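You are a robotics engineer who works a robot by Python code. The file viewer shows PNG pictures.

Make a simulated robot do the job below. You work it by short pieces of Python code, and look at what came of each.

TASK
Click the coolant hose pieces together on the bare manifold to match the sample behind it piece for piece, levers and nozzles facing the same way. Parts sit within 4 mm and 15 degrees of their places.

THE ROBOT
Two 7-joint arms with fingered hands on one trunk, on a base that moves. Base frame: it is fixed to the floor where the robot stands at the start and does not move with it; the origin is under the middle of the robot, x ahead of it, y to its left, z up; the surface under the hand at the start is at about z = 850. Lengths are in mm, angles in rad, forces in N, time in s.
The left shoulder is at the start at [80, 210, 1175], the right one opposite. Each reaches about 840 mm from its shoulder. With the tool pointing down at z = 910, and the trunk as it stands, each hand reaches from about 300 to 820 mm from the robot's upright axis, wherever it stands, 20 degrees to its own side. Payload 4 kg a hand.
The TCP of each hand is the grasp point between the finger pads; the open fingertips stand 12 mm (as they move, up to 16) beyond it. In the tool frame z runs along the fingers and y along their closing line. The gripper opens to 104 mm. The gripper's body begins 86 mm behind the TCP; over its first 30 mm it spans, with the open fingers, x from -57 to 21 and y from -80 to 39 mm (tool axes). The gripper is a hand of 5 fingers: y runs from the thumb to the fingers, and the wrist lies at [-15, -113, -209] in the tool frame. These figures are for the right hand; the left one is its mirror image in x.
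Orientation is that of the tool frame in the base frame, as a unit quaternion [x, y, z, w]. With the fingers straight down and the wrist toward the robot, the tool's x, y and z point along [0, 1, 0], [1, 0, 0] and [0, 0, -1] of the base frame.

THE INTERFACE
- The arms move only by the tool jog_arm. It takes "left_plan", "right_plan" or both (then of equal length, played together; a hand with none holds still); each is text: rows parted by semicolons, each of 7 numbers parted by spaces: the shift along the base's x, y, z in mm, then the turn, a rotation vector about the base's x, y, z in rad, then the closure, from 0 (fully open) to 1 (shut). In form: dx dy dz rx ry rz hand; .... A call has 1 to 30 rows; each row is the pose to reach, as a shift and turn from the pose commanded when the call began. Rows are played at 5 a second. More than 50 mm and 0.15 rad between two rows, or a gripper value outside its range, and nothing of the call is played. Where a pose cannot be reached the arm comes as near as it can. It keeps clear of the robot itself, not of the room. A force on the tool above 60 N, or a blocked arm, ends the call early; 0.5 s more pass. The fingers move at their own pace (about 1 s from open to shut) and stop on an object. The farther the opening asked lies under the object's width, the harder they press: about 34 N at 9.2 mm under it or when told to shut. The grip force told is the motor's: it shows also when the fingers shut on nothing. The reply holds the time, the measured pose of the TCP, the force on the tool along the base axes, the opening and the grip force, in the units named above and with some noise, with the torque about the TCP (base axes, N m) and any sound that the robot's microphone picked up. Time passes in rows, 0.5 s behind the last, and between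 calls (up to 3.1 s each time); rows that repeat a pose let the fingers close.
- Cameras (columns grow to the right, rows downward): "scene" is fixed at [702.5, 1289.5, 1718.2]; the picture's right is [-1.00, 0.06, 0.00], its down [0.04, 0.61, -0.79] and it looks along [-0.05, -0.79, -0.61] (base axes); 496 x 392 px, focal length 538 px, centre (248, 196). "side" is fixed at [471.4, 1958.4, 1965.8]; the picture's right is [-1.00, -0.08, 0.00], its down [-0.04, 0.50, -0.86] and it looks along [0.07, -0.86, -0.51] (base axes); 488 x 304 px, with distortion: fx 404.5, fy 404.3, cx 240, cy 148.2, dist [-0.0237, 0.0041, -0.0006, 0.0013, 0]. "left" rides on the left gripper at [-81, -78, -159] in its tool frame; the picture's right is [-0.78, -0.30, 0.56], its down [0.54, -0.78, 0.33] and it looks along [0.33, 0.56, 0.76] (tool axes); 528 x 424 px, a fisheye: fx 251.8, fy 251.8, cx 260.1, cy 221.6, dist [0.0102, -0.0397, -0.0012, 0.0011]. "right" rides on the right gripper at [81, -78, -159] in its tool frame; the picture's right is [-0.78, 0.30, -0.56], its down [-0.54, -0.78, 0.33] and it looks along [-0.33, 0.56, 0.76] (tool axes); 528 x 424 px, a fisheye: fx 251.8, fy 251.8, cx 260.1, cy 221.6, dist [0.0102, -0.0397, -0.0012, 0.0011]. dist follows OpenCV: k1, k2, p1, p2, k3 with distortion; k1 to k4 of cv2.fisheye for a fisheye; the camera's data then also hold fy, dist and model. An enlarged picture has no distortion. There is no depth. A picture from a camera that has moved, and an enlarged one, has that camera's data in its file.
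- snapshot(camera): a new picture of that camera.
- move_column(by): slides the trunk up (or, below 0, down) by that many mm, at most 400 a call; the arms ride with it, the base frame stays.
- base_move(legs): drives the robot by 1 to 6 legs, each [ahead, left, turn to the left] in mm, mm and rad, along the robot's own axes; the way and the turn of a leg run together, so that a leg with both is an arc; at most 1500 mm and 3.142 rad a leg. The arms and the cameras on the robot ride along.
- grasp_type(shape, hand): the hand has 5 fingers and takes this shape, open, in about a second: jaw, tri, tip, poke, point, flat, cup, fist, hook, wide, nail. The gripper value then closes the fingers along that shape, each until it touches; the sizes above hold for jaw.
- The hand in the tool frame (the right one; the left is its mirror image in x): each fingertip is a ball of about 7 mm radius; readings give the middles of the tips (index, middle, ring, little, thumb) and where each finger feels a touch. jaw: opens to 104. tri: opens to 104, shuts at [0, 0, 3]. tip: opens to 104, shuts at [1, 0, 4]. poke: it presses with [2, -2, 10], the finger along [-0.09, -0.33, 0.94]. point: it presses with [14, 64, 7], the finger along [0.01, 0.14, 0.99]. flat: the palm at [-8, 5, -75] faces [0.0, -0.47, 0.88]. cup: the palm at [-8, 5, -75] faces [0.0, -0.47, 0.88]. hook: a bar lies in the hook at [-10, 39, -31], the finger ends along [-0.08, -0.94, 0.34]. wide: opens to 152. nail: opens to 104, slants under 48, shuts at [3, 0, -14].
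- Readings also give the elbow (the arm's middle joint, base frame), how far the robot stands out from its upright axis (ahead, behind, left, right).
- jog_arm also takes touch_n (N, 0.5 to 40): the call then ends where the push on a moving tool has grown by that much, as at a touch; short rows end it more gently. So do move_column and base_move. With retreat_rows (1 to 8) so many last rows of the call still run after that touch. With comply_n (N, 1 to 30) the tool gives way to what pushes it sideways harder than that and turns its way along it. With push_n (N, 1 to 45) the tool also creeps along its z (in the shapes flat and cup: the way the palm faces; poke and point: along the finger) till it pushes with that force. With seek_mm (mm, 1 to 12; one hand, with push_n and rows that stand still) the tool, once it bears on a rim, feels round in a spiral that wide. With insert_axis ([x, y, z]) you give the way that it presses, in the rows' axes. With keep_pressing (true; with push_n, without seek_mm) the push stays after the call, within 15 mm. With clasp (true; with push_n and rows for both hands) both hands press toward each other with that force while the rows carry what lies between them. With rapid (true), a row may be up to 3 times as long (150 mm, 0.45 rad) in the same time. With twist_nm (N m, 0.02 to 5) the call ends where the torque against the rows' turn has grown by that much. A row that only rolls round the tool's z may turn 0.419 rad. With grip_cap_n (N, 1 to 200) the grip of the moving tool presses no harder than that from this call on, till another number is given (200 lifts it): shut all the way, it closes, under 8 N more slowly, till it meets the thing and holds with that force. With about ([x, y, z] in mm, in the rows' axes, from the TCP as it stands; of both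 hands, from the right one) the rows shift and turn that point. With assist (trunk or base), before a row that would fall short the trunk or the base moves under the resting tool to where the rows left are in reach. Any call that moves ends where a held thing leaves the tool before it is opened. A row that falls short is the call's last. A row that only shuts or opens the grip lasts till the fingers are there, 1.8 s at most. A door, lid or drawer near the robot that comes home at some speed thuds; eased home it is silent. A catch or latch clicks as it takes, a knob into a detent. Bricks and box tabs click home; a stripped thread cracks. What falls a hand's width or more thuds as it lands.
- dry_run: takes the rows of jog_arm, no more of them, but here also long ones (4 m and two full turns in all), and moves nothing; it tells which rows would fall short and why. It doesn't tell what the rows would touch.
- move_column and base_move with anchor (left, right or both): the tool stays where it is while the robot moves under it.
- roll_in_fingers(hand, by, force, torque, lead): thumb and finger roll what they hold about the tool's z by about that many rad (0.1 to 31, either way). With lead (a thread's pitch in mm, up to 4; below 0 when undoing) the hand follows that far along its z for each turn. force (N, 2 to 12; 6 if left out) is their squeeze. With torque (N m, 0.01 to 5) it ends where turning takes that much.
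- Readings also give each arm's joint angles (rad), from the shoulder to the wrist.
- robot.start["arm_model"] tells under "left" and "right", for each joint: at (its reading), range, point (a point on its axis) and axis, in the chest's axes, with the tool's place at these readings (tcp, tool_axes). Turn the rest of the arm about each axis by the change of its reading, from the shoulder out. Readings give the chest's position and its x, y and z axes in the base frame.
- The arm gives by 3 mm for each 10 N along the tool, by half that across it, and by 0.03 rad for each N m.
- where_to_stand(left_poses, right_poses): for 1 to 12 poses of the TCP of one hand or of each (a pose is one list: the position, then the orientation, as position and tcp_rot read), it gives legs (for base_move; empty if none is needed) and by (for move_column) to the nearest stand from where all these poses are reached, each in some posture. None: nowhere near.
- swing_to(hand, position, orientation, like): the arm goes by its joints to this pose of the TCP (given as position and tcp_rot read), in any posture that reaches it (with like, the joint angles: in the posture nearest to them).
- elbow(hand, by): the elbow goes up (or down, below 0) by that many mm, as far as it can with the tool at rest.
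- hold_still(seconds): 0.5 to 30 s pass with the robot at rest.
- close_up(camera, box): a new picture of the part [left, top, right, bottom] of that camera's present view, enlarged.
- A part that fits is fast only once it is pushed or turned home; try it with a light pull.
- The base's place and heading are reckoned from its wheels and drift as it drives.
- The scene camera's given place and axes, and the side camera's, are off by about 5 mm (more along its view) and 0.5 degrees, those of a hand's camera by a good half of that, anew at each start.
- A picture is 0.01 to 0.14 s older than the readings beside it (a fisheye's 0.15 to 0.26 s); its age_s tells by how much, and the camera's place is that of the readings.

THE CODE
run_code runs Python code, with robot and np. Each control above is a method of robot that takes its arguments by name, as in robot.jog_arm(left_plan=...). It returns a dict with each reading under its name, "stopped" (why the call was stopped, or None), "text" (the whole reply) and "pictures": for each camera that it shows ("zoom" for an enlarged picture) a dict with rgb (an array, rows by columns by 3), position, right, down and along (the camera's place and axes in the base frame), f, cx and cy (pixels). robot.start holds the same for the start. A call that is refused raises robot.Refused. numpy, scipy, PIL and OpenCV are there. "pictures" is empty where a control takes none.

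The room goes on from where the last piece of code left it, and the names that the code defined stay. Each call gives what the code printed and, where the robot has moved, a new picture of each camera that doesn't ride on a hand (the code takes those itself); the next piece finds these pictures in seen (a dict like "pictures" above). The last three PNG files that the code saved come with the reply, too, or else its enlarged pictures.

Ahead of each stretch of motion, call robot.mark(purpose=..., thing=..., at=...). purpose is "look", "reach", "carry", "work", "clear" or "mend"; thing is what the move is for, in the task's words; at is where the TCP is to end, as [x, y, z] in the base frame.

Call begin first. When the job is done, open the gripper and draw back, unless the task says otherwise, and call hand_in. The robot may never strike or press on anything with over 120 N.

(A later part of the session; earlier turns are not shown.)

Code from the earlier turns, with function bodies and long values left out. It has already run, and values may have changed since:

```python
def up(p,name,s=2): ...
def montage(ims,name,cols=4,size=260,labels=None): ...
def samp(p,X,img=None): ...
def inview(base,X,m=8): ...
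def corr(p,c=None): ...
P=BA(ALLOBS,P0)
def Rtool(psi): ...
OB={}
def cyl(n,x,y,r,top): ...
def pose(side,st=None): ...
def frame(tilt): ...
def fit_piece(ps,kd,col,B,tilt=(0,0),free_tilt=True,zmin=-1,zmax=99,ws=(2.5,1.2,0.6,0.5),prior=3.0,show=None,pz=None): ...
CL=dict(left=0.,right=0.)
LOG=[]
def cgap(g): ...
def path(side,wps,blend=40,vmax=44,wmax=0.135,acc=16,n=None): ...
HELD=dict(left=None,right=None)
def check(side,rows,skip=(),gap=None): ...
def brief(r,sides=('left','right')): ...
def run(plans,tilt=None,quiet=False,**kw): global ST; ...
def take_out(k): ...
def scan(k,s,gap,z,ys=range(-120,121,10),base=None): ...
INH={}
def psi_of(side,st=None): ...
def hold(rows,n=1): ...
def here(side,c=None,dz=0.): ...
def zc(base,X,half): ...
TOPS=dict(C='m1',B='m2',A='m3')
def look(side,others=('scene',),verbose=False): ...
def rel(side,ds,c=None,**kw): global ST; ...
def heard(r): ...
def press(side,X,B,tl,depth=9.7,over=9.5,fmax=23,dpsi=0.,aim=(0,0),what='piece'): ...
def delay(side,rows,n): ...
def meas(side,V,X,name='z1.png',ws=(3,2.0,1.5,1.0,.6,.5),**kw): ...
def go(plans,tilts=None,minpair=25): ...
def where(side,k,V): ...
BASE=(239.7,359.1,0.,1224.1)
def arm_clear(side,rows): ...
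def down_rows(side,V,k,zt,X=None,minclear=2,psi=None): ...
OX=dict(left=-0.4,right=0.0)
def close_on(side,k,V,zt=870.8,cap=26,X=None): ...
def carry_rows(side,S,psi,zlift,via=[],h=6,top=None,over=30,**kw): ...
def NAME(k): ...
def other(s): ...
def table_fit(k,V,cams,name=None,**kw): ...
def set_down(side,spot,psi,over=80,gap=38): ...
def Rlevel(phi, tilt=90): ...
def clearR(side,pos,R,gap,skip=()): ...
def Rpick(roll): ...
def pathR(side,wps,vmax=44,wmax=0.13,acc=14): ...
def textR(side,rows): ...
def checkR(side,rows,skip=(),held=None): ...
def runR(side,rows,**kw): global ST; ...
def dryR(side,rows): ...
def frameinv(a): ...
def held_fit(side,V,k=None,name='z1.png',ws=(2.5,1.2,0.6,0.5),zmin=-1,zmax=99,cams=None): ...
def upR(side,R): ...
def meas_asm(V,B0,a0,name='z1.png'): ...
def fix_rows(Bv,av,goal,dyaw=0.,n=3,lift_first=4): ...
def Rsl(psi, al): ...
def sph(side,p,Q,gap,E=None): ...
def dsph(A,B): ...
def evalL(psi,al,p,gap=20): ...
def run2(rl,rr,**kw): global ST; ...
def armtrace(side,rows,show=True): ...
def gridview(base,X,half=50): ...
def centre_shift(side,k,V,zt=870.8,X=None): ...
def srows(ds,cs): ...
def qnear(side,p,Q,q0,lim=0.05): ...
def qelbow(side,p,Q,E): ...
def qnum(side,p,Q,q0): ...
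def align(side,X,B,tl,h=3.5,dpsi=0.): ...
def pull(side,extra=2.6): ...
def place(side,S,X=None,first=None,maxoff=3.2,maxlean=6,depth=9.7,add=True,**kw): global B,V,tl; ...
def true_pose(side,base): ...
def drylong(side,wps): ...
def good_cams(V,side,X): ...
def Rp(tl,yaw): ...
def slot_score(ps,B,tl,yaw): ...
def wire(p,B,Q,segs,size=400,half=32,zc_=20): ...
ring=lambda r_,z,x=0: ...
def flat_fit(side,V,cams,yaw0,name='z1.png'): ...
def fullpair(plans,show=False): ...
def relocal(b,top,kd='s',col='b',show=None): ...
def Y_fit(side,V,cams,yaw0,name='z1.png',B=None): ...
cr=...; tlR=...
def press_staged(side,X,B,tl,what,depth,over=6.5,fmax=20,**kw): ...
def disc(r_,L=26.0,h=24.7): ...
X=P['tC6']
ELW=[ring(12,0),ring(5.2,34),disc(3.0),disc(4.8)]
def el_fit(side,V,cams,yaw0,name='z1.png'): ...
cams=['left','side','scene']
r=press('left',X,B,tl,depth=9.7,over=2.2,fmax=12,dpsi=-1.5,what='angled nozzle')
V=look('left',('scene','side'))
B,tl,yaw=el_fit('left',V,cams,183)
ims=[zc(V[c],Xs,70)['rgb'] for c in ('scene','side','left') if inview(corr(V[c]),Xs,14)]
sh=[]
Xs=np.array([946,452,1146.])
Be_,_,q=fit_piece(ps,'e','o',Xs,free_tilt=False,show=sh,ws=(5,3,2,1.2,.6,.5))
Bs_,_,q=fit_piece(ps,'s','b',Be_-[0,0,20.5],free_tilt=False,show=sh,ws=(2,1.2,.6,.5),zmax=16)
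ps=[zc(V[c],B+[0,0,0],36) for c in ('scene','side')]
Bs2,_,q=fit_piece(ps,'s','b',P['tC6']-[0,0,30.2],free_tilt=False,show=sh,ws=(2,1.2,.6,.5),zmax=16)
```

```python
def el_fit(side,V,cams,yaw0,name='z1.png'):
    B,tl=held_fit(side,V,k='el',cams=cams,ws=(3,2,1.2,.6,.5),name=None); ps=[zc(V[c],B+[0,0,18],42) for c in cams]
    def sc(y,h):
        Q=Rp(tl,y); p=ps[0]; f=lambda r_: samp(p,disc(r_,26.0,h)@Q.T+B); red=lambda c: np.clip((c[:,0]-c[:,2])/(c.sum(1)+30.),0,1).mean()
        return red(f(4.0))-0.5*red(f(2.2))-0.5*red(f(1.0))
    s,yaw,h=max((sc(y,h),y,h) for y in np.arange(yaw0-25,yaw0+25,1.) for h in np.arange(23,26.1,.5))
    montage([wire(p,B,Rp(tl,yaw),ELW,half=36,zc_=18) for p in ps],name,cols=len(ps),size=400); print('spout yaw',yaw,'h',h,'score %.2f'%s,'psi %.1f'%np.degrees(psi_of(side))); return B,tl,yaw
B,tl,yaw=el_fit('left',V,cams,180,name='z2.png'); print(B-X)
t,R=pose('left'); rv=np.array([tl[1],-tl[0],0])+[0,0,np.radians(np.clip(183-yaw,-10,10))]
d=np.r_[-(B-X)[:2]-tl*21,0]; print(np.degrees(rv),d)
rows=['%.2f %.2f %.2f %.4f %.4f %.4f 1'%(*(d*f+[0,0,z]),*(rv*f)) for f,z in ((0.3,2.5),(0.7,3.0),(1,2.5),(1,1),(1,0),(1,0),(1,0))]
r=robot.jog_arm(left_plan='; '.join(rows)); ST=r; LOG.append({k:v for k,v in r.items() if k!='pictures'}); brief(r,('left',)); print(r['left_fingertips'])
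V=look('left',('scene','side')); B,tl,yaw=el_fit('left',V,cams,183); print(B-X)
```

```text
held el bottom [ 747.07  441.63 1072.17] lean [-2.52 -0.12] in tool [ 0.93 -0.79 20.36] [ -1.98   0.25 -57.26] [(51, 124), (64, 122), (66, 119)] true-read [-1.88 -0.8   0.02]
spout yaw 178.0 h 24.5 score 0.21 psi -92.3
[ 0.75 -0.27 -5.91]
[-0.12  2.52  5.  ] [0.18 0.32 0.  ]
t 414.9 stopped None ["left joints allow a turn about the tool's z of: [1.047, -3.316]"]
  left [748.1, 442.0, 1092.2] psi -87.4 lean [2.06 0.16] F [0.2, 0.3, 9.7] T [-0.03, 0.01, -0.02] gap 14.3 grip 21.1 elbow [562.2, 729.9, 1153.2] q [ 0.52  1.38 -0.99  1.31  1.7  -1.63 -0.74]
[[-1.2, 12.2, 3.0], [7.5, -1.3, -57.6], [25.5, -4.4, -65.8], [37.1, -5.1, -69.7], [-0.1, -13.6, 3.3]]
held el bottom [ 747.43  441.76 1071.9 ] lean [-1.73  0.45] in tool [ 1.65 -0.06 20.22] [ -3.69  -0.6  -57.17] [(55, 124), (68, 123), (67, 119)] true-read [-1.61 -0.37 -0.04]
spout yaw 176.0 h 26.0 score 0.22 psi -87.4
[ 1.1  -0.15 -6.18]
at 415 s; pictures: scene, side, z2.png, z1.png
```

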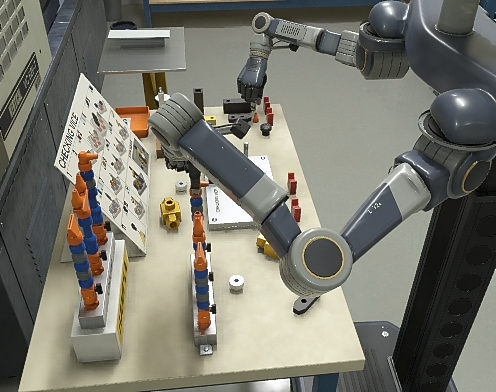

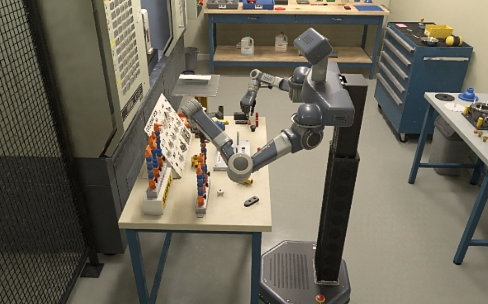

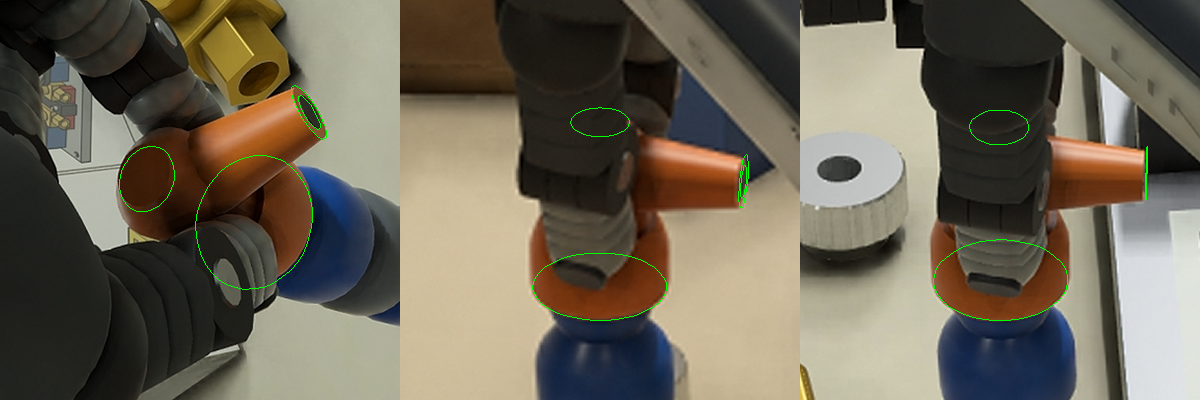

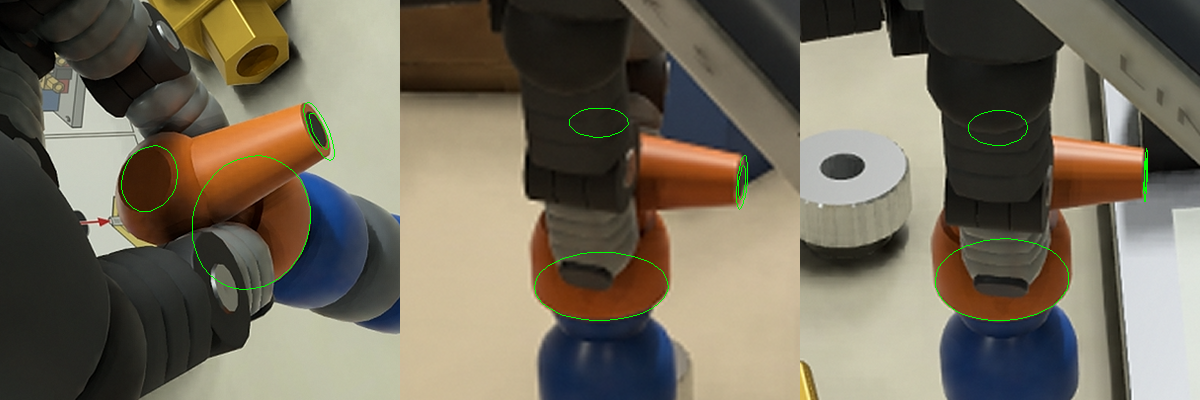

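```python
r=rel('left',[(0,0,3.5),(-0.3,0,7),(-1.2,0.2,8),(-1.2,0.2,8),(-1.2,0.2,8)])
V=look('left',('scene','side')); relocal(V['left'],X); B,tl,yaw=el_fit('left',V,cams,183); print(B-X)
ps=[zc(V[c],B+[0,0,0],36) for c in ('scene','side')]
Bs2,_,q=fit_piece(ps,'s','b',P['tC6']-[0,0,30.2],free_tilt=False,ws=(2,1.2,.6,.5),zmax=16); print(Bs2-P['tC6'],q,B-Bs2)
```

```text
t 417.0 | None | [] [746.3, 441.9, 1095.9] F [0.5, -0.9, 0.6] [0.43, -0.29, -0.75] gap 13.6 10.0
relocal left [-0.36  0.57  0.  ] [(55, 166)]
held el bottom [ 745.71  442.73 1074.53] lean [-0.34 -0.35] in tool [ 0.4  -1.49 21.66] [ -2.56   0.23 -57.24] [(26, 124), (76, 123), (75, 120)] true-read [-0.08 -0.68  0.29]
spout yaw 202.0 h 26.0 score 0.13 psi -87.4
[-0.61  0.83 -3.55]
[ -0.44   0.58 -30.35] [(75, 75), (61, 75)] [-0.17  0.25 26.8 ]
at 417 s; pictures: scene, side, z1.png
```

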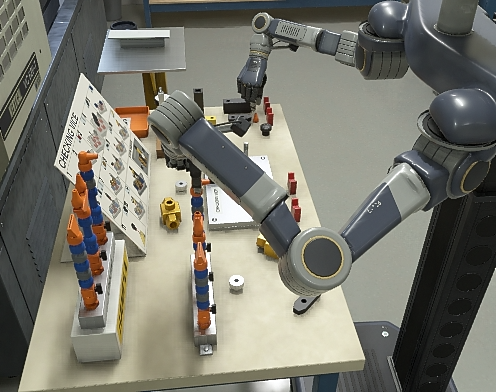

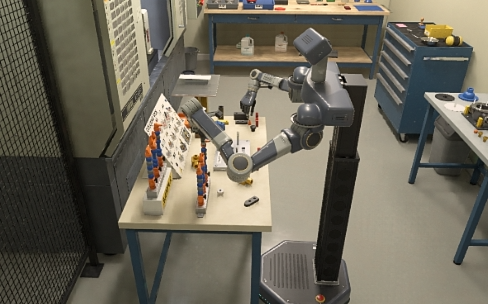

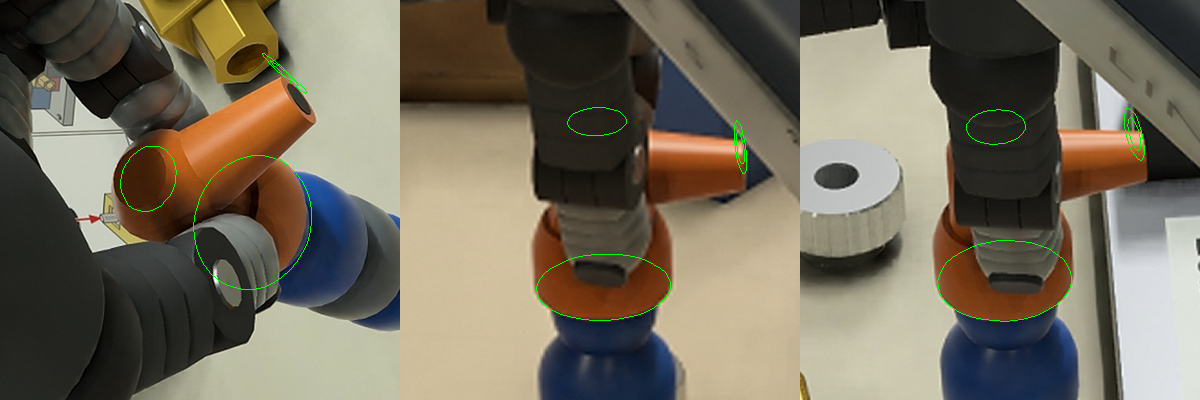

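```python
r=rel('left',[(0.5,-0.6,-z) for z in (0.5,2.5,4.5,6.2,6.8,6.8,6.8)])
V=look('left',('scene','side')); B,tl,yaw=el_fit('left',V,cams,183); print(B-X)
ps=[zc(V[c],B+[0,0,0],36) for c in ('scene','side')]
Bs2,_,q=fit_piece(ps,'s','b',P['tC6']-[0,0,30.2],free_tilt=False,ws=(2,1.2,.6,.5),zmax=16); print(Bs2-P['tC6'],q,B-Bs2,r['left_wrist_torque'])
```

```text
t 418.5 | None | [] [746.4, 441.6, 1092.7] F [-0.4, -0.9, 8.6] [-0.52, -0.09, 8.82] gap 14.2 20.8
held el bottom [ 746.77  442.46 1072.66] lean [-2.38  0.47] in tool [ 1.49 -0.5  19.75] [ -4.29  -0.55 -57.13] [(41, 125), (75, 122), (79, 119)] true-read [-0.42  0.34 -0.25]
spout yaw 186.0 h 25.0 score 0.16 psi -87.4
[ 0.45  0.56 -5.43]
[  0.45   0.36 -30.33] [(74, 75), (59, 74)] [-0.    0.2  24.91] [0.01, -0.04, 0.03]
at 419 s; pictures: scene, side, z1.png
```

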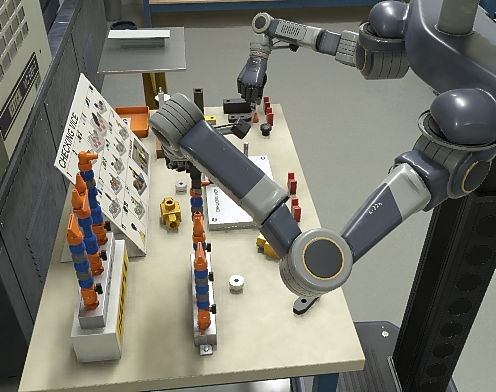

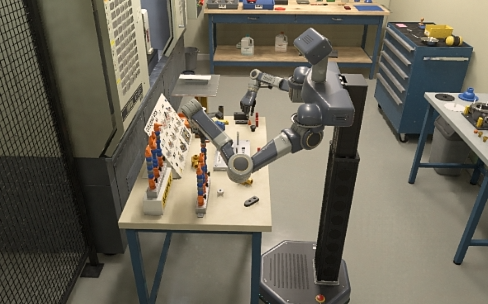

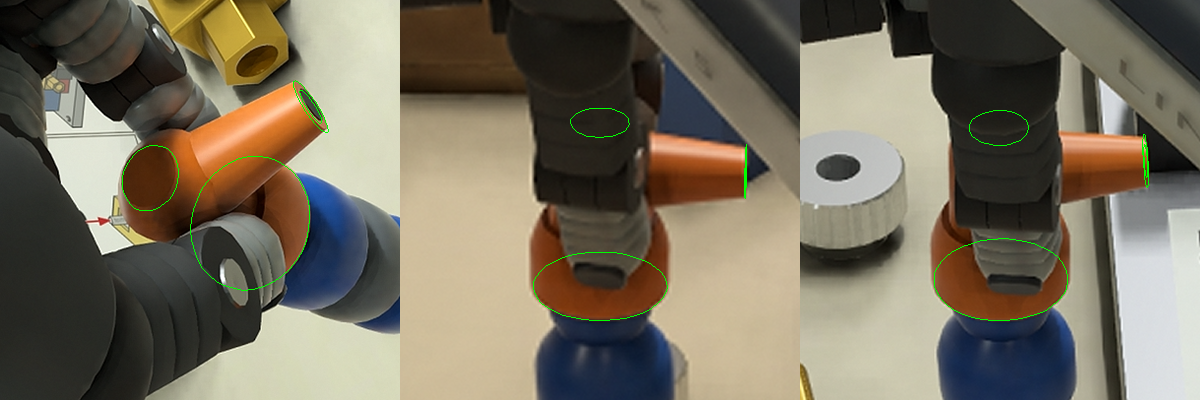

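```python
r=rel('left',[(0.5,-0.1,0.5),(1.0,-0.2,0.3),(1.5,-0.3,-0.3),(1.7,-0.3,-1.0),(1.2,-0.3,-1.8),(0.6,-0.3,-2.0),(0.6,-0.3,-2.0),(0.6,-0.3,-2.0)])
V=look('left',('scene','side')); B,tl,yaw=el_fit('left',V,cams,183); print(B-X)
ps=[zc(V[c],B+[0,0,0],36) for c in ('scene','side')]
Bs2,_,q=fit_piece(ps,'s','b',P['tC6']-[0,0,30.2],free_tilt=False,ws=(2,1.2,.6,.5),zmax=16); print(Bs2-P['tC6'],q,B-Bs2,r['left_wrist_torque'])
```

```text
t 420.2 | None | [] [747.6, 440.2, 1092.3] F [-1.0, 0.8, 11.8] [-0.8, 0.18, 11.59] gap 14.2 20.8
held el bottom [ 747.2   441.37 1071.68] lean [-2.26  0.07] in tool [ 1.61 -0.61 19.9 ] [ -4.22  -0.11 -57.14] [(53, 124), (71, 122), (78, 119)] true-read [-1.3   0.53 -0.67]
spout yaw 185.0 h 26.0 score 0.17 psi -87.4
[ 0.88 -0.54 -6.4 ]
[  0.67   0.05 -30.02] [(72, 75), (60, 73)] [ 0.21 -0.59 23.62] [0.01, -0.03, 0.02]
at 420 s; pictures: scene, side, z1.png
```

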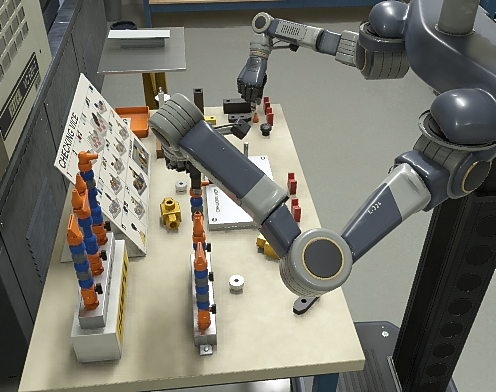

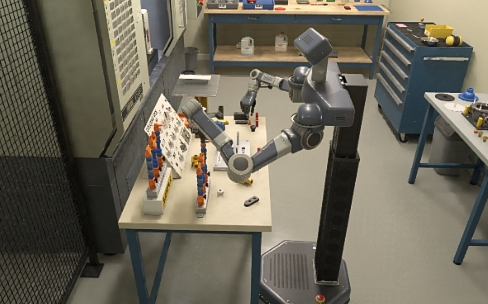

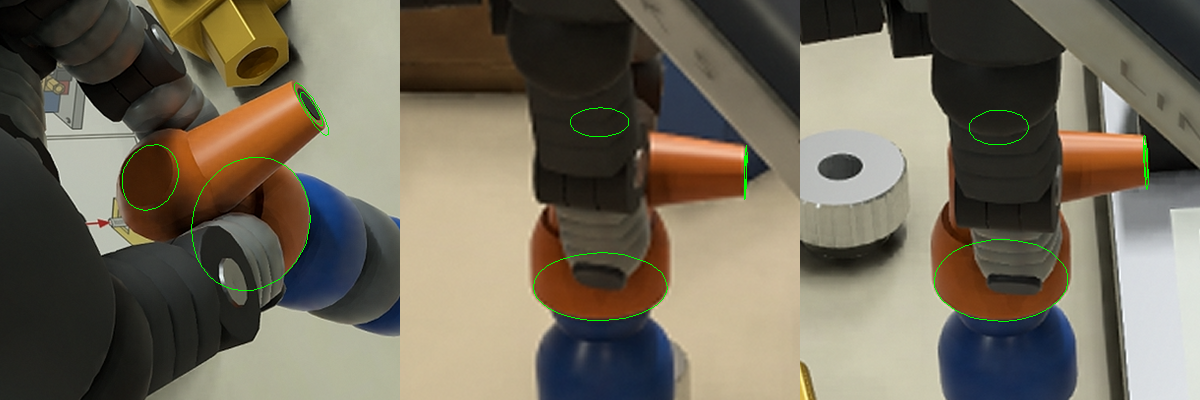

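```python
r=rel('left',[(-0.2,0,-1.5),(-0.4,0,-3),(-0.5,0,-4.5),(-0.5,0,-4.5),(-0.5,0,-4.5)],touch_n=12); print(r['left_fingertips'])
V=look('left',('scene','side')); B,tl,yaw=el_fit('left',V,cams,183); print(B-X)
ps=[zc(V[c],B+[0,0,0],36) for c in ('scene','side')]
Bs2,_,q=fit_piece(ps,'s','b',P['tC6']-[0,0,30.2],free_tilt=False,ws=(2,1.2,.6,.5),zmax=16); print(Bs2-P['tC6'],q,B-Bs2,r['left_wrist_torque'])
```

```text
t 421.5 | None | ['heard: snap'] [746.0, 440.5, 1088.5] F [0.1, 0.3, 12.9] [-0.18, 0.17, 14.72] gap 14.2 20.6
[[-0.6, 11.6, 3.0], [7.9, -2.9, -59.0], [25.5, -4.4, -65.8], [37.1, -5.1, -69.7], [-1.2, -13.7, 1.9]]
held el bottom [ 747.44  441.08 1068.22] lean [-2.4   0.91] in tool [ 3.38 -0.36 20.94] [ -4.33  -0.85 -57.13] [(51, 125), (63, 122), (74, 119)] true-read [-1.2   0.15  0.76]
spout yaw 202.0 h 26.0 score 0.17 psi -87.4
[ 1.12 -0.83 -9.87]
[  0.73  -0.06 -30.17] [(68, 75), (57, 74)] [ 0.39 -0.77 20.3 ] [0.0, 0.02, 0.04]
at 422 s; pictures: scene, side, z1.png
```

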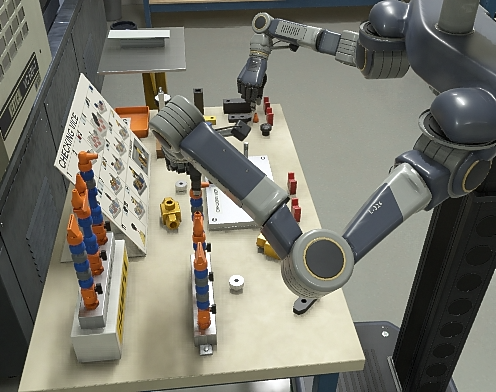

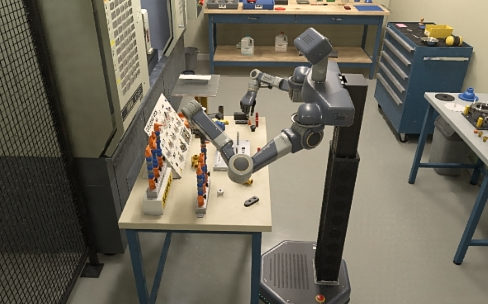

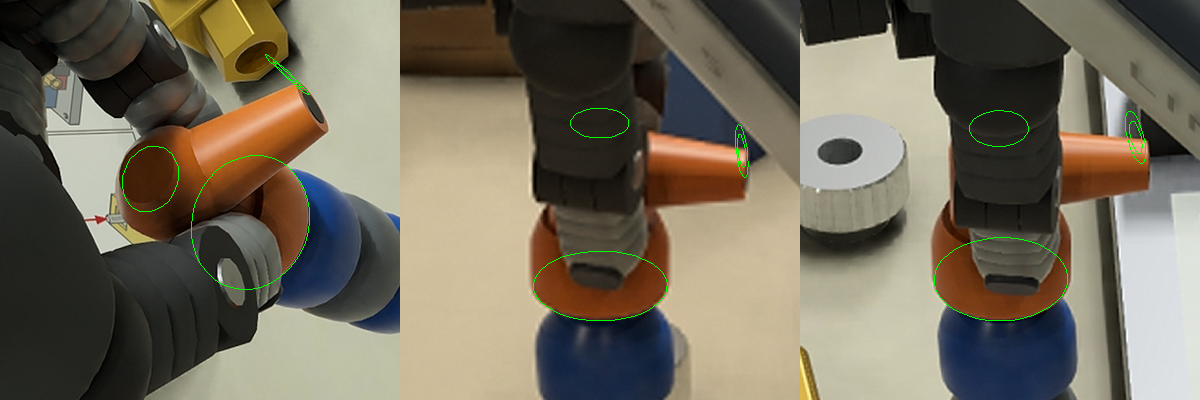

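```python
robot.mark(purpose='work',thing='light pull on the angled nozzle',at=[746.0,440.5,1090.0])
ST['left_wrist_force']=ST['left_mean force']; ok=pull('left')
V=look('left',('scene','side')); B,tl,yaw=el_fit('left',V,cams,176); print(B-X)
VR=look('right',('scene',)); where('right','r1',VR); scan('r1','right',24,869.8,range(45,86,10),BASE); up(VR['right'],'z2.png')
```

```text
t 422.9 | None | [] [745.7, 442.0, 1089.8] F [-0.8, -0.3, -2.6] [-1.1, -0.86, -3.14] gap 13.2 21.2
pull: rose 1.3, force -3.1 HOLDS
held el bottom [ 747.26  442.49 1068.96] lean [-1.28  1.67] in tool [ 2.04 -0.65 20.57] [ -3.39  -1.93 -57.16] [(52, 124), (71, 122), (73, 119)] true-read [ 0.35 -0.28 -0.2 ]
spout yaw 184.0 h 25.0 score 0.17 psi -87.3
[ 0.93  0.59 -9.12]
right true-read [ 0.39 -0.13  0.05] r1 in tool [ 0.57 -0.26 29.77] seen by ['right']
45:4(red3)[40]  55:9(red4)[35]  65:10(clamp2)[40]  75:6(clamp2)[41]  85:3(clamp2)[31]
at 423 s; pictures: scene, side, z1.png, z2.png
```

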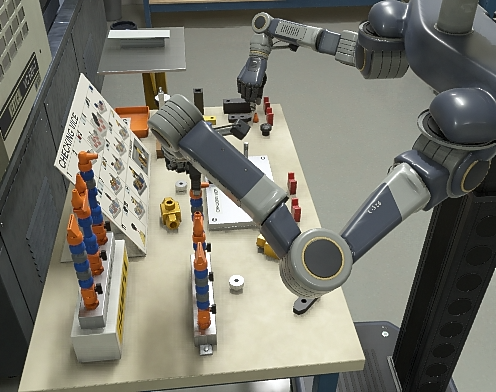

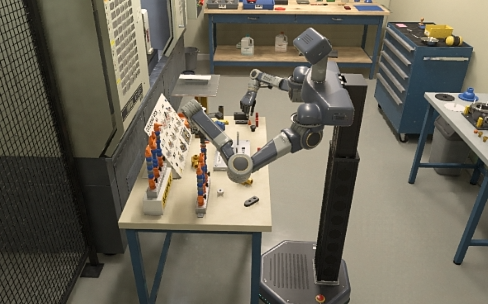

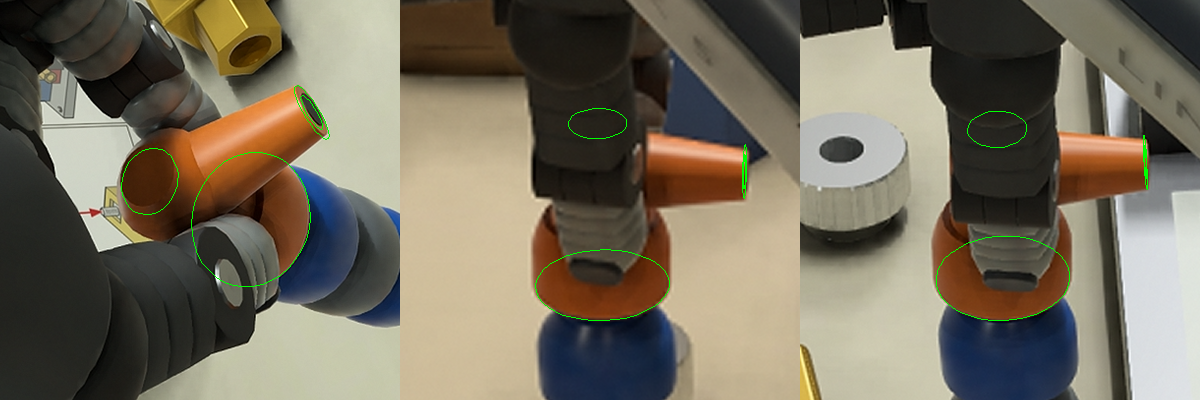

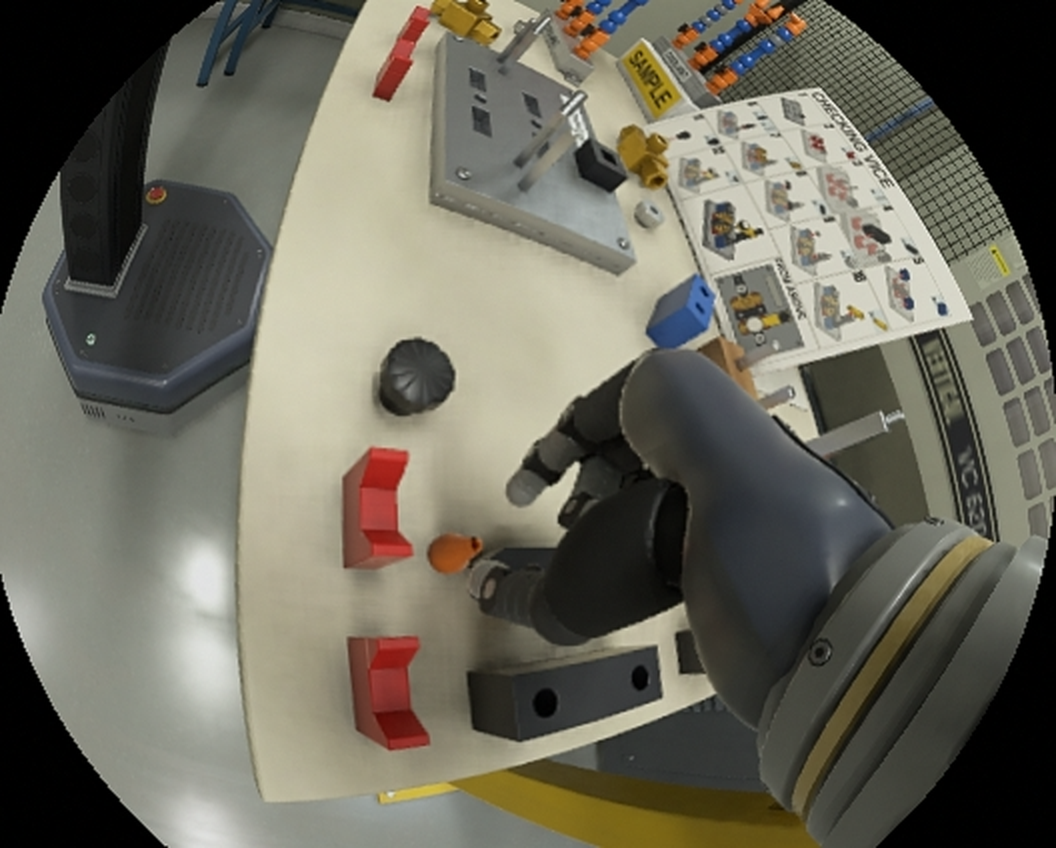

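```python
HELD['left']=None; mC=P['m1']; cyl('SC',mC[0],mC[1],12.5,1083.); cyl('SC_',mC[0],mC[1],9.2,1102.5); OB['SCspout']=('b',mC[0]-15,mC[1]-1,12,7,1100.,np.radians(3)); TOPS.pop('C')
t,R=pose('left'); c0=CL['left']; CL['left']=cgap(36)
ll=path('left',[(t+[0,0,42],None,None,20),(np.array([665,500,1135.]),-80,None,50),(np.array([575,640,1000.]),-45,cgap(50))],acc=14); print(check('left',ll)); CL['left']=c0
ll=hold(np.vstack([here('left',cgap(20))+[0,0,-1.2,0,0],here('left',cgap(36))+[0,0,-1.2,0,0],ll]),1)
OX['right']=0.7
dr=down_rows('right',VR,'r1',869.8,psi=63); dr[:,4]=cgap(23)
robot.mark(purpose='reach',thing='last round nozzle (left hand draws back)',at=[float(P['r1'][0]),float(P['r1'][1]),869.8])
r=go({'left':ll,'right':delay('right',dr,4)})
VR=look('right',('scene','side','left')); Br=table_fit('r1',VR,['right'],'z1.png'); tt,RT=true_pose('right',VR['right']); e=RT.T@(Br-tt); print('r1 in tool',e,r.get('right_touch'))
sh=[]; B0=P['tC6']-[0,0,9.7]; ps=[zc(VR[c],B0+[0,0,17],40) for c in ('scene','side','left')]
Bn,tn,q=fit_piece(ps,'e','o',B0,show=sh,ws=(2,1.2,.6,.5)); print('angled nozzle',Bn-P['tC6'],np.degrees(tn),q); montage([wire(p,Bn,Rp(tn,183),ELW,half=36,zc_=18) for p in ps],'z2.png',cols=3,size=400)
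```

```text
((np.float64(6.7), 'SC', 0), (999, '', 0))
right down (np.float64(9.8), 'red4', 4) ((137, 'red4'), array([ 314., -127., 1105.]))
pair 604.8 ['every row is in reach']
t 426.1 stopped None ["left joints allow a turn about the tool's z of: [3.142, -1.222]", "right joints allow a turn about the tool's z of: [3.491, -1.222]"]
  left [575.9, 640.1, 1000.3] psi -45.3 lean [-0.07  0.47] F [-0.1, -0.6, -0.7] T [0.03, 0.01, 0.02] gap 49.7 grip 0.1 elbow [285.1, 778.1, 1013.0] q [ 1.64  0.81 -1.13  2.15  1.4  -1.71 -0.5 ]
  right [578.7, -215.5, 871.6] psi 62.7 lean [ 0.11 -0.03] F [-0.4, 0.0, -0.2] T [-0.02, -0.01, 0.02] gap 22.7 grip 0.0 elbow [311.8, -129.1, 1107.2] q [ 1.52  1.18 -1.32  0.76  1.74 -1.65 -1.88]
r1 fit [ 578.09 -215.21  850.33] [0.18 0.42 0.  ] [(122, 158)]
r1 in tool [ 0.79  0.09 20.86] None
angled nozzle [ 0.04  0.39 -9.06] [-2.64 -0.48] [(94, 121), (92, 120), (84, 110)]
at 426 s; pictures: scene, side, z1.png, z2.png
```

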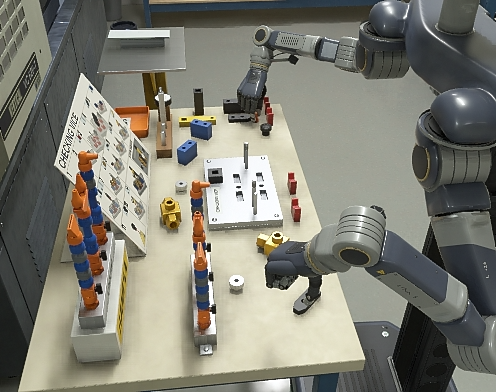

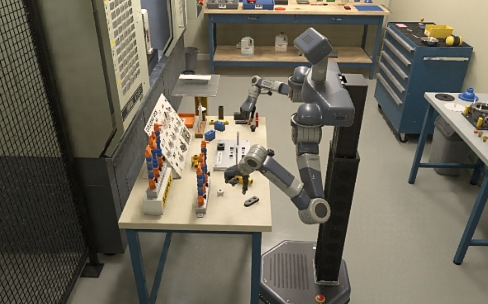

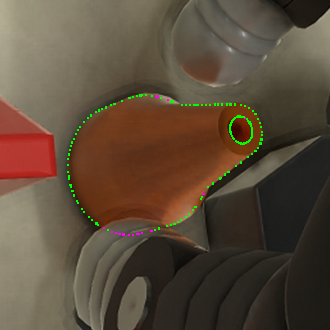

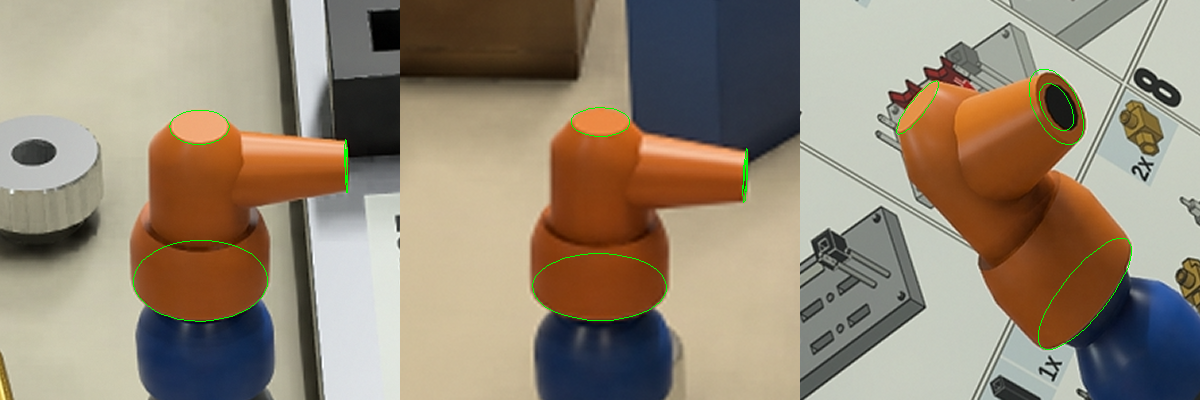

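```python
d=np.array([0,0,-1.3]); r=rel('right',[d]*4,c=[cgap(22),cgap(17),cgap(13),1],grip_cap_n=10); print(r['right_fingertips'],r.get('right_touch'))
f=np.array(r['right_fingertips']); assert r['right_grasp_force']>7 and abs(f[0,0]-f[4,0])<5
VR=look('right',('scene',)); INH['right']=(np.array([0.6,0,19.5]),np.array([0,0,-1.])); Br,tlr=held_fit('right',VR,k='r1',cams=['right','scene'],ws=(2,1.2,.6,.5),name='z2.png')
assert abs(INH['right'][0][0]-0.7)<2.5
take_out('r1'); HELD['right']=('r1',19.5,10); INH['right']=(np.array([0.6,-0.4,19.3]),np.array([0.0,0.02,-1.]))
X=P['tYm']; TOPS.pop('Ym')
cr,tlR=carry_rows('right','B',5,990,via=[(np.array([690,100,1090.]),25,None,60),(np.array([750,410,1148.]),5,None,40)],h=6,top=X,over=38)
cr[-5:,:3]+=[0.8,0,0]
print(fullpair({'right':cr}),len(cr))
r=go({'right':cr},{'right':tlR}); print(r['right_fingertips'],r.get('right_touch'))
V=look('right',('scene','side','left')); print([o[1] for o in V['right']['obs']]); B,tl=meas('right',V,X)
```

```text
t 427.9 | None | [] [578.7, -215.6, 869.0] F [-0.8, -0.2, 0.5] [-0.07, -0.18, 0.03] gap 16.2 10.1
[[0.8, 12.2, 3.0], [-7.3, -3.3, -53.7], [-24.6, -7.5, -61.0], [-35.9, -7.7, -66.3], [-0.1, -11.8, 2.4]] [[1.6, 8.0, 3.7], None, None, None, [-0.6, -6.7, 3.7]]
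held r1 bottom [ 577.93 -215.6   851.33] lean [0.56 0.3 ] in tool [ 0.76  0.05 17.46] [ -0.26   0.44 -57.29] [(92, 158), (55, 155)] true-read [-0.08 -0.38 -0.21]
right carry ((np.float64(8.0), 'clamp2', 0), (np.float64(-5.6), 'clamp2', 0)) ((145, 'red4'), array([ 609.,  181., 1286.])) 27
Traceback (most recent call last):
  File "code202", line 7, in <module>
    cr,tlR=carry_rows('right','B',5,990,via=[(np.array([690,100,1090.]),25,None,60),(np.array([750,410,1148.]),5,None,40)],h=6,top=X,over=38)
           ~~~~~~~~~~^^^^^^^^^^^^^^^^^^^^^^^^^^^^^^^^^^^^^^^^^^^^^^^^^^^^^^^^^^^^^^^^^^^^^^^^^^^^^^^^^^^^^^^^^^^^^^^^^^^^^^^^^^^^^^^^^^^^^^^^
  File "code70", line 13, in carry_rows
    ck=check(side,rows); print(side,'carry',ck,arm_clear(side,rows),len(rows)); assert ck[0][0]>2 and ck[1][0]>1.5
                                                                                       ^^^^^^^^^^^^^^^^^^^^^^^^^^^
AssertionError
at 428 s; pictures: scene, side, z2.png
```

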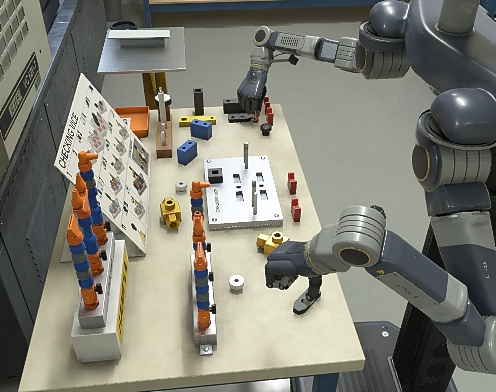

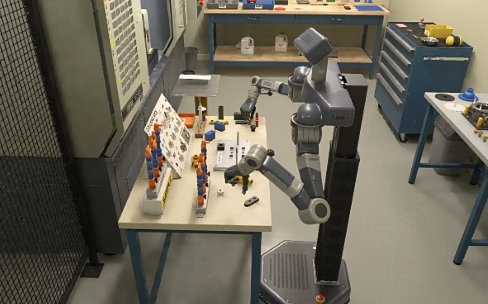

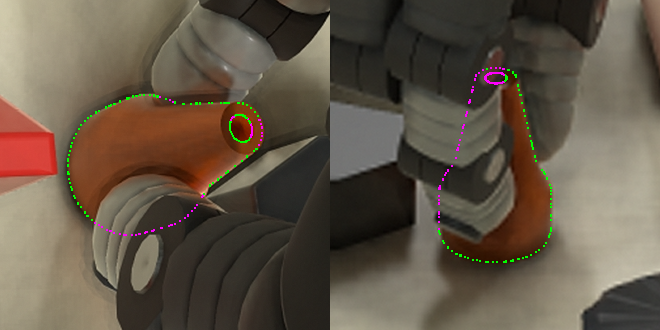

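```python
sv=OB.pop('clamp2'); INH['right']=(np.array([0.7,-0.2,18.4]),np.array([0.0,0.015,-1.]))
cr,tlR=carry_rows('right','B',5,990,via=[(np.array([690,100,1090.]),25,None,60),(np.array([750,410,1148.]),5,None,40)],h=6,top=X,over=38); OB['clamp2']=sv
cr[-5:,:3]+=[0.8,0,0]
print(fullpair({'right':cr}),len(cr),cr[:3,:3])
r=go({'right':cr},{'right':tlR}); print(r['right_fingertips'],r.get('right_touch'))
V=look('right',('scene','side','left')); print([o[1] for o in V['right']['obs']]); B,tl=meas('right',V,X)
```

```text
right carry ((np.float64(12.2), 'red4', 0), (np.float64(3.9), 'StYm', 23)) ((145, 'red4'), array([ 609.,  181., 1285.])) 27
[310, 310, 310, 310, 310, 310, 310, 310, 310, 310, 310, 310, 310, 310, 310, 310, 289, 262, 241, 210, 176, 149, 138, 135, 135, 135, 135] {'left': [285.0, 781.0, 1013.0], 'right': [613.0, 183.0, 1261.0]}
135 27 [[ 578.7  -215.6   877.25]
 [ 578.7  -215.6   899.24]
 [ 578.7  -215.6   934.97]]
pair 135.0 ['every row is in reach']
t 434.0 stopped None ["right joints allow a turn about the tool's z of: [1.222, -2.269]"]
  right [744.7, 504.1, 1097.2] psi 4.9 lean [-1.06  0.2 ] F [-0.7, -0.5, -0.1] T [0.0, 0.0, -0.02] gap 10.1 grip 9.8 elbow [608.1, 177.7, 1298.8] q [-0.16  1.82 -1.6   1.28  1.16 -1.48  1.37]
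[[0.6, 13.1, 3.6], [-8.0, -2.0, -58.5], [-25.1, -3.5, -64.2], [-36.2, -4.4, -70.1], [1.7, -10.9, 3.4]] [[1.2, 8.4, 5.1], None, None, None, [1.0, -5.7, 3.3]]
['xcl1', 'xcl2', 'xbr1', 'xgn']
held r1 bottom [ 743.85  505.28 1080.2 ] lean [ 2.43 -0.72] in tool [ 1.17  0.01 19.24] [ -1.26   3.3  -57.19] [(36, 159), (107, 157), (98, 153), (38, 153)] true-read [-1.09  0.09  2.24]
['right', 'scene', 'side', 'left'] offset [0.91 0.44 5.5 ]
at 434 s; pictures: scene, side, z1.png
```

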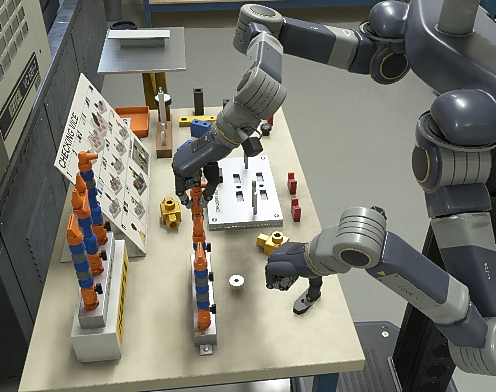

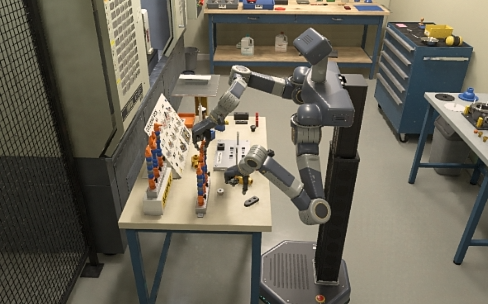

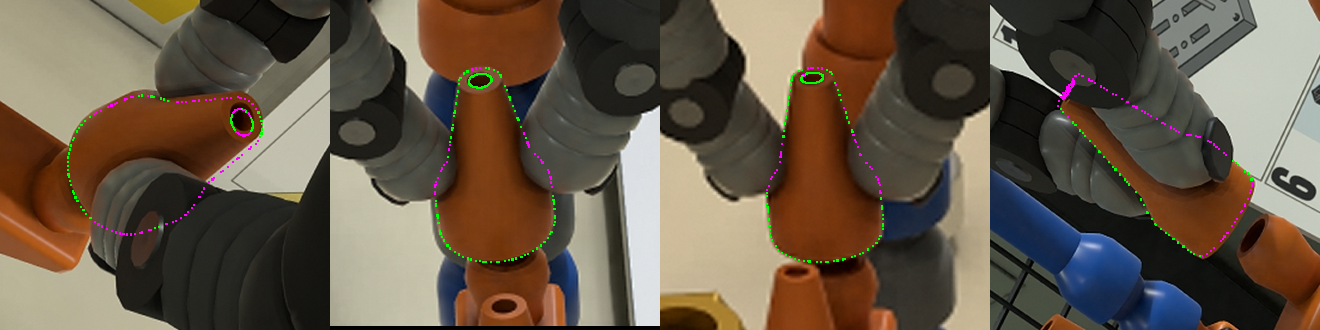

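```python
B,tl=held_fit('right',V,cams=['scene','side','left'],ws=(1.5,.8,.5)); print(B-X)
t,R=pose('right'); ps=psi_of('right'); tn=np.arcsin(-R[:2,2])-tl; bt=INH['right'][0]; Rn=frame(tn)@Rtool(ps); d=X-B
b0=t+R@bt-Rn@bt+d
rows=np.array([np.r_[b0+[0,dy,-dz],ps,1.0] for dz,dy in ((-2.5,0),(0,0),(2.5,0),(4.5,-0.45),(6.5,-0.9),(8.5,-1.35),(10.5,-1.5),(12.6,-1.5),(12.6,-1.5))])
robot.mark(purpose='work',thing='click the round nozzle home',at=[float(v) for v in b0-[0,0,6.8]])
r=run({'right':rows},tilt={'right':np.r_[tn,1]},touch_n=18,quiet=True); print(r['stopped'],heard(r),r['right_position'],r['right_wrist_force'],r['right_finger_gap'],r['right_grasp_force'],r['right_fingertips'])
V=look('right',('scene','side','left')); B,tl=held_fit('right',V,cams=['scene','side','left'],ws=(3,2,1.2,.6,.5)); print(B-X)
```

```text
held r1 bottom [ 743.83  505.27 1080.21] lean [ 2.43 -0.74] in tool [ 1.17 -0.01 19.23] [ -1.28   3.29 -57.19] [(104, 156), (96, 153), (43, 153)] true-read [-1.09  0.09  2.24]
[0.89 0.43 5.51]
None heard: snap [741.6, 503.1, 1085.4] [-0.7, 0.2, 7.9] 10.6 9.9 [[1.2, 12.3, 4.4], [-8.0, -2.0, -58.5], [-25.1, -3.5, -64.2], [-36.2, -4.4, -70.1], [0.1, -12.1, 2.3]]
held r1 bottom [ 742.74  503.12 1067.31] lean [-0.25 -0.66] in tool [ 0.65  0.25 19.01] [ -1.63   3.16 -57.19] [(51, 156), (90, 153), (51, 154)] true-read [-0.22 -0.42  0.88]
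[-0.19 -1.72 -7.39]
at 436 s; pictures: scene, side, z1.png
```

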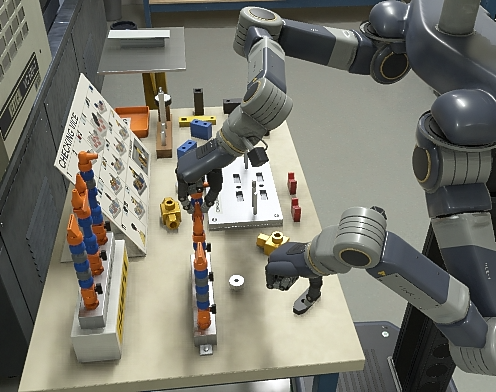

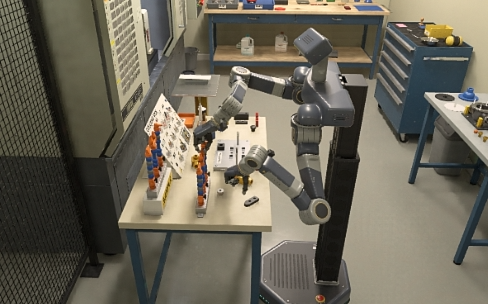

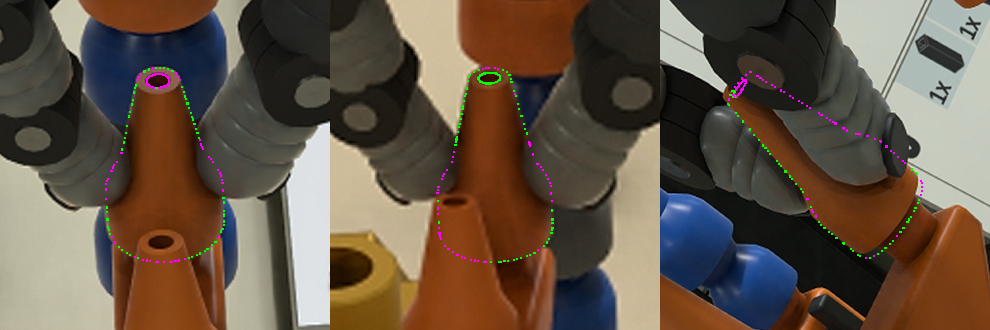

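```python
robot.mark(purpose='work',thing='light pull on the round nozzle',at=[742.0,504.6,1088.0])
r=rel('right',[(0,0.7,2.5),(0,1.4,5.2),(0,1.7,7.3),(0,1.7,7.3),(0,1.7,7.3)]); F=r['right_mean force'][2]
if F>-1.2 and 'pop' not in heard(r): r=rel('right',[(0,0,1.4)]*3)
V=look('right',('scene','side','left')); B,tl=held_fit('right',V,cams=['scene','side','left'],ws=(3,2,1.2,.6,.5)); print(B-X)
```

```text
t 437.2 | None | [] [742.0, 504.2, 1084.9] F [-0.9, 1.0, -0.8] [0.4, 0.78, -1.08] gap 10.1 10.1
t 438.2 | None | [] [742.7, 504.9, 1087.4] F [1.2, 0.5, -3.5] [0.62, 1.41, -4.05] gap 10.0 10.4
held r1 bottom [ 742.47  504.18 1067.43] lean [-0.82 -0.67] in tool [ 0.53  0.54 21.13] [ -1.76   2.18 -57.23] [(53, 156), (89, 153), (78, 155)] true-read [-1.88 -0.97  1.11]
[-0.47 -0.66 -7.27]
at 438 s; pictures: scene, side, z1.png
```

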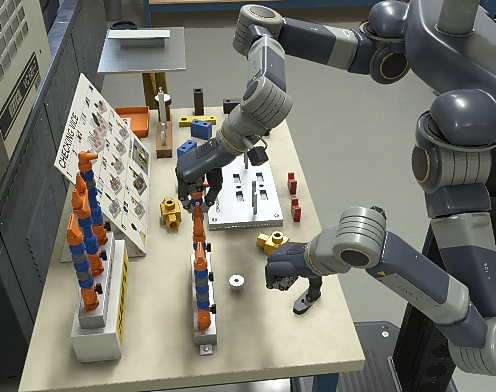

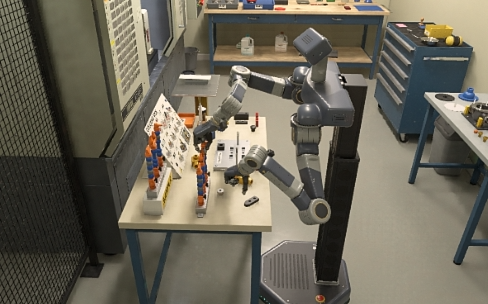

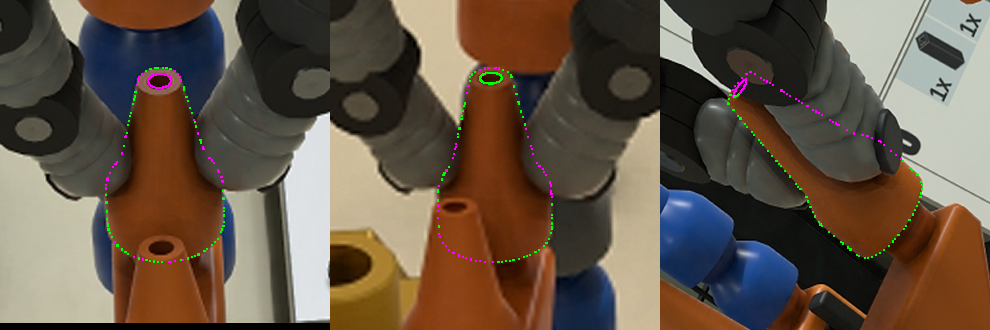

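```python
HELD['right']=None; cyl('StYm',*P['tYm'][:2],9.5,1079); cyl('StYm_',*P['tYm'][:2],5.5,1098)
t,R=pose('right'); c0=CL['right']; CL['right']=cgap(34)
rr=path('right',[(t+[0,0,55],None,None,20),(np.array([680,400,1145.]),5,None,50),(np.array([620,240,1110.]),5,cgap(60))],acc=14); print(check('right',rr)); CL['right']=c0
rr=hold(np.vstack([here('right',cgap(20))+[0,0,-1.5,0,0],here('right',cgap(34))+[0,0,-1.5,0,0],rr]),2)
print(fullpair({'right':rr}))
robot.mark(purpose='clear',thing='draw back from the finished hoses',at=[620.,240.,1110.])
r=go({'right':rr})
V=look('right',('scene','side','left'))
up(V['right'],'z1.png'); up(V['left'],'z2.png')
montage([zc(V['scene'],np.array([842,532,1030.]),215)['rgb'],zc(V['side'],np.array([842,532,1030.]),215)['rgb']],'z3.png',cols=2,size=700)
```

```text
((np.float64(9.1), 'StYm', 0), (999, '', 0))
[127, 127, 133, 143, 162, 179, 201, 217, 223, 232, 244, 252, 255, 255, 255] {'left': [285.0, 782.0, 1014.0], 'right': [503.0, -82.0, 1271.0]}
127
pair 127.4 ['every row is in reach']
t 441.5 stopped None ["right joints allow a turn about the tool's z of: [0.0, -3.142]"]
  right [620.5, 237.7, 1111.9] psi 5.1 lean [-0.08 -0.08] F [0.0, 0.5, -0.3] T [-0.01, 0.0, 0.02] gap 59.4 grip 0.0 elbow [500.5, -82.9, 1268.9] q [ 0.84  1.75 -1.14  2.26  1.35 -1.64  1.32]
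at 442 s; pictures: scene, side, z1.png, z2.png, z3.png
```

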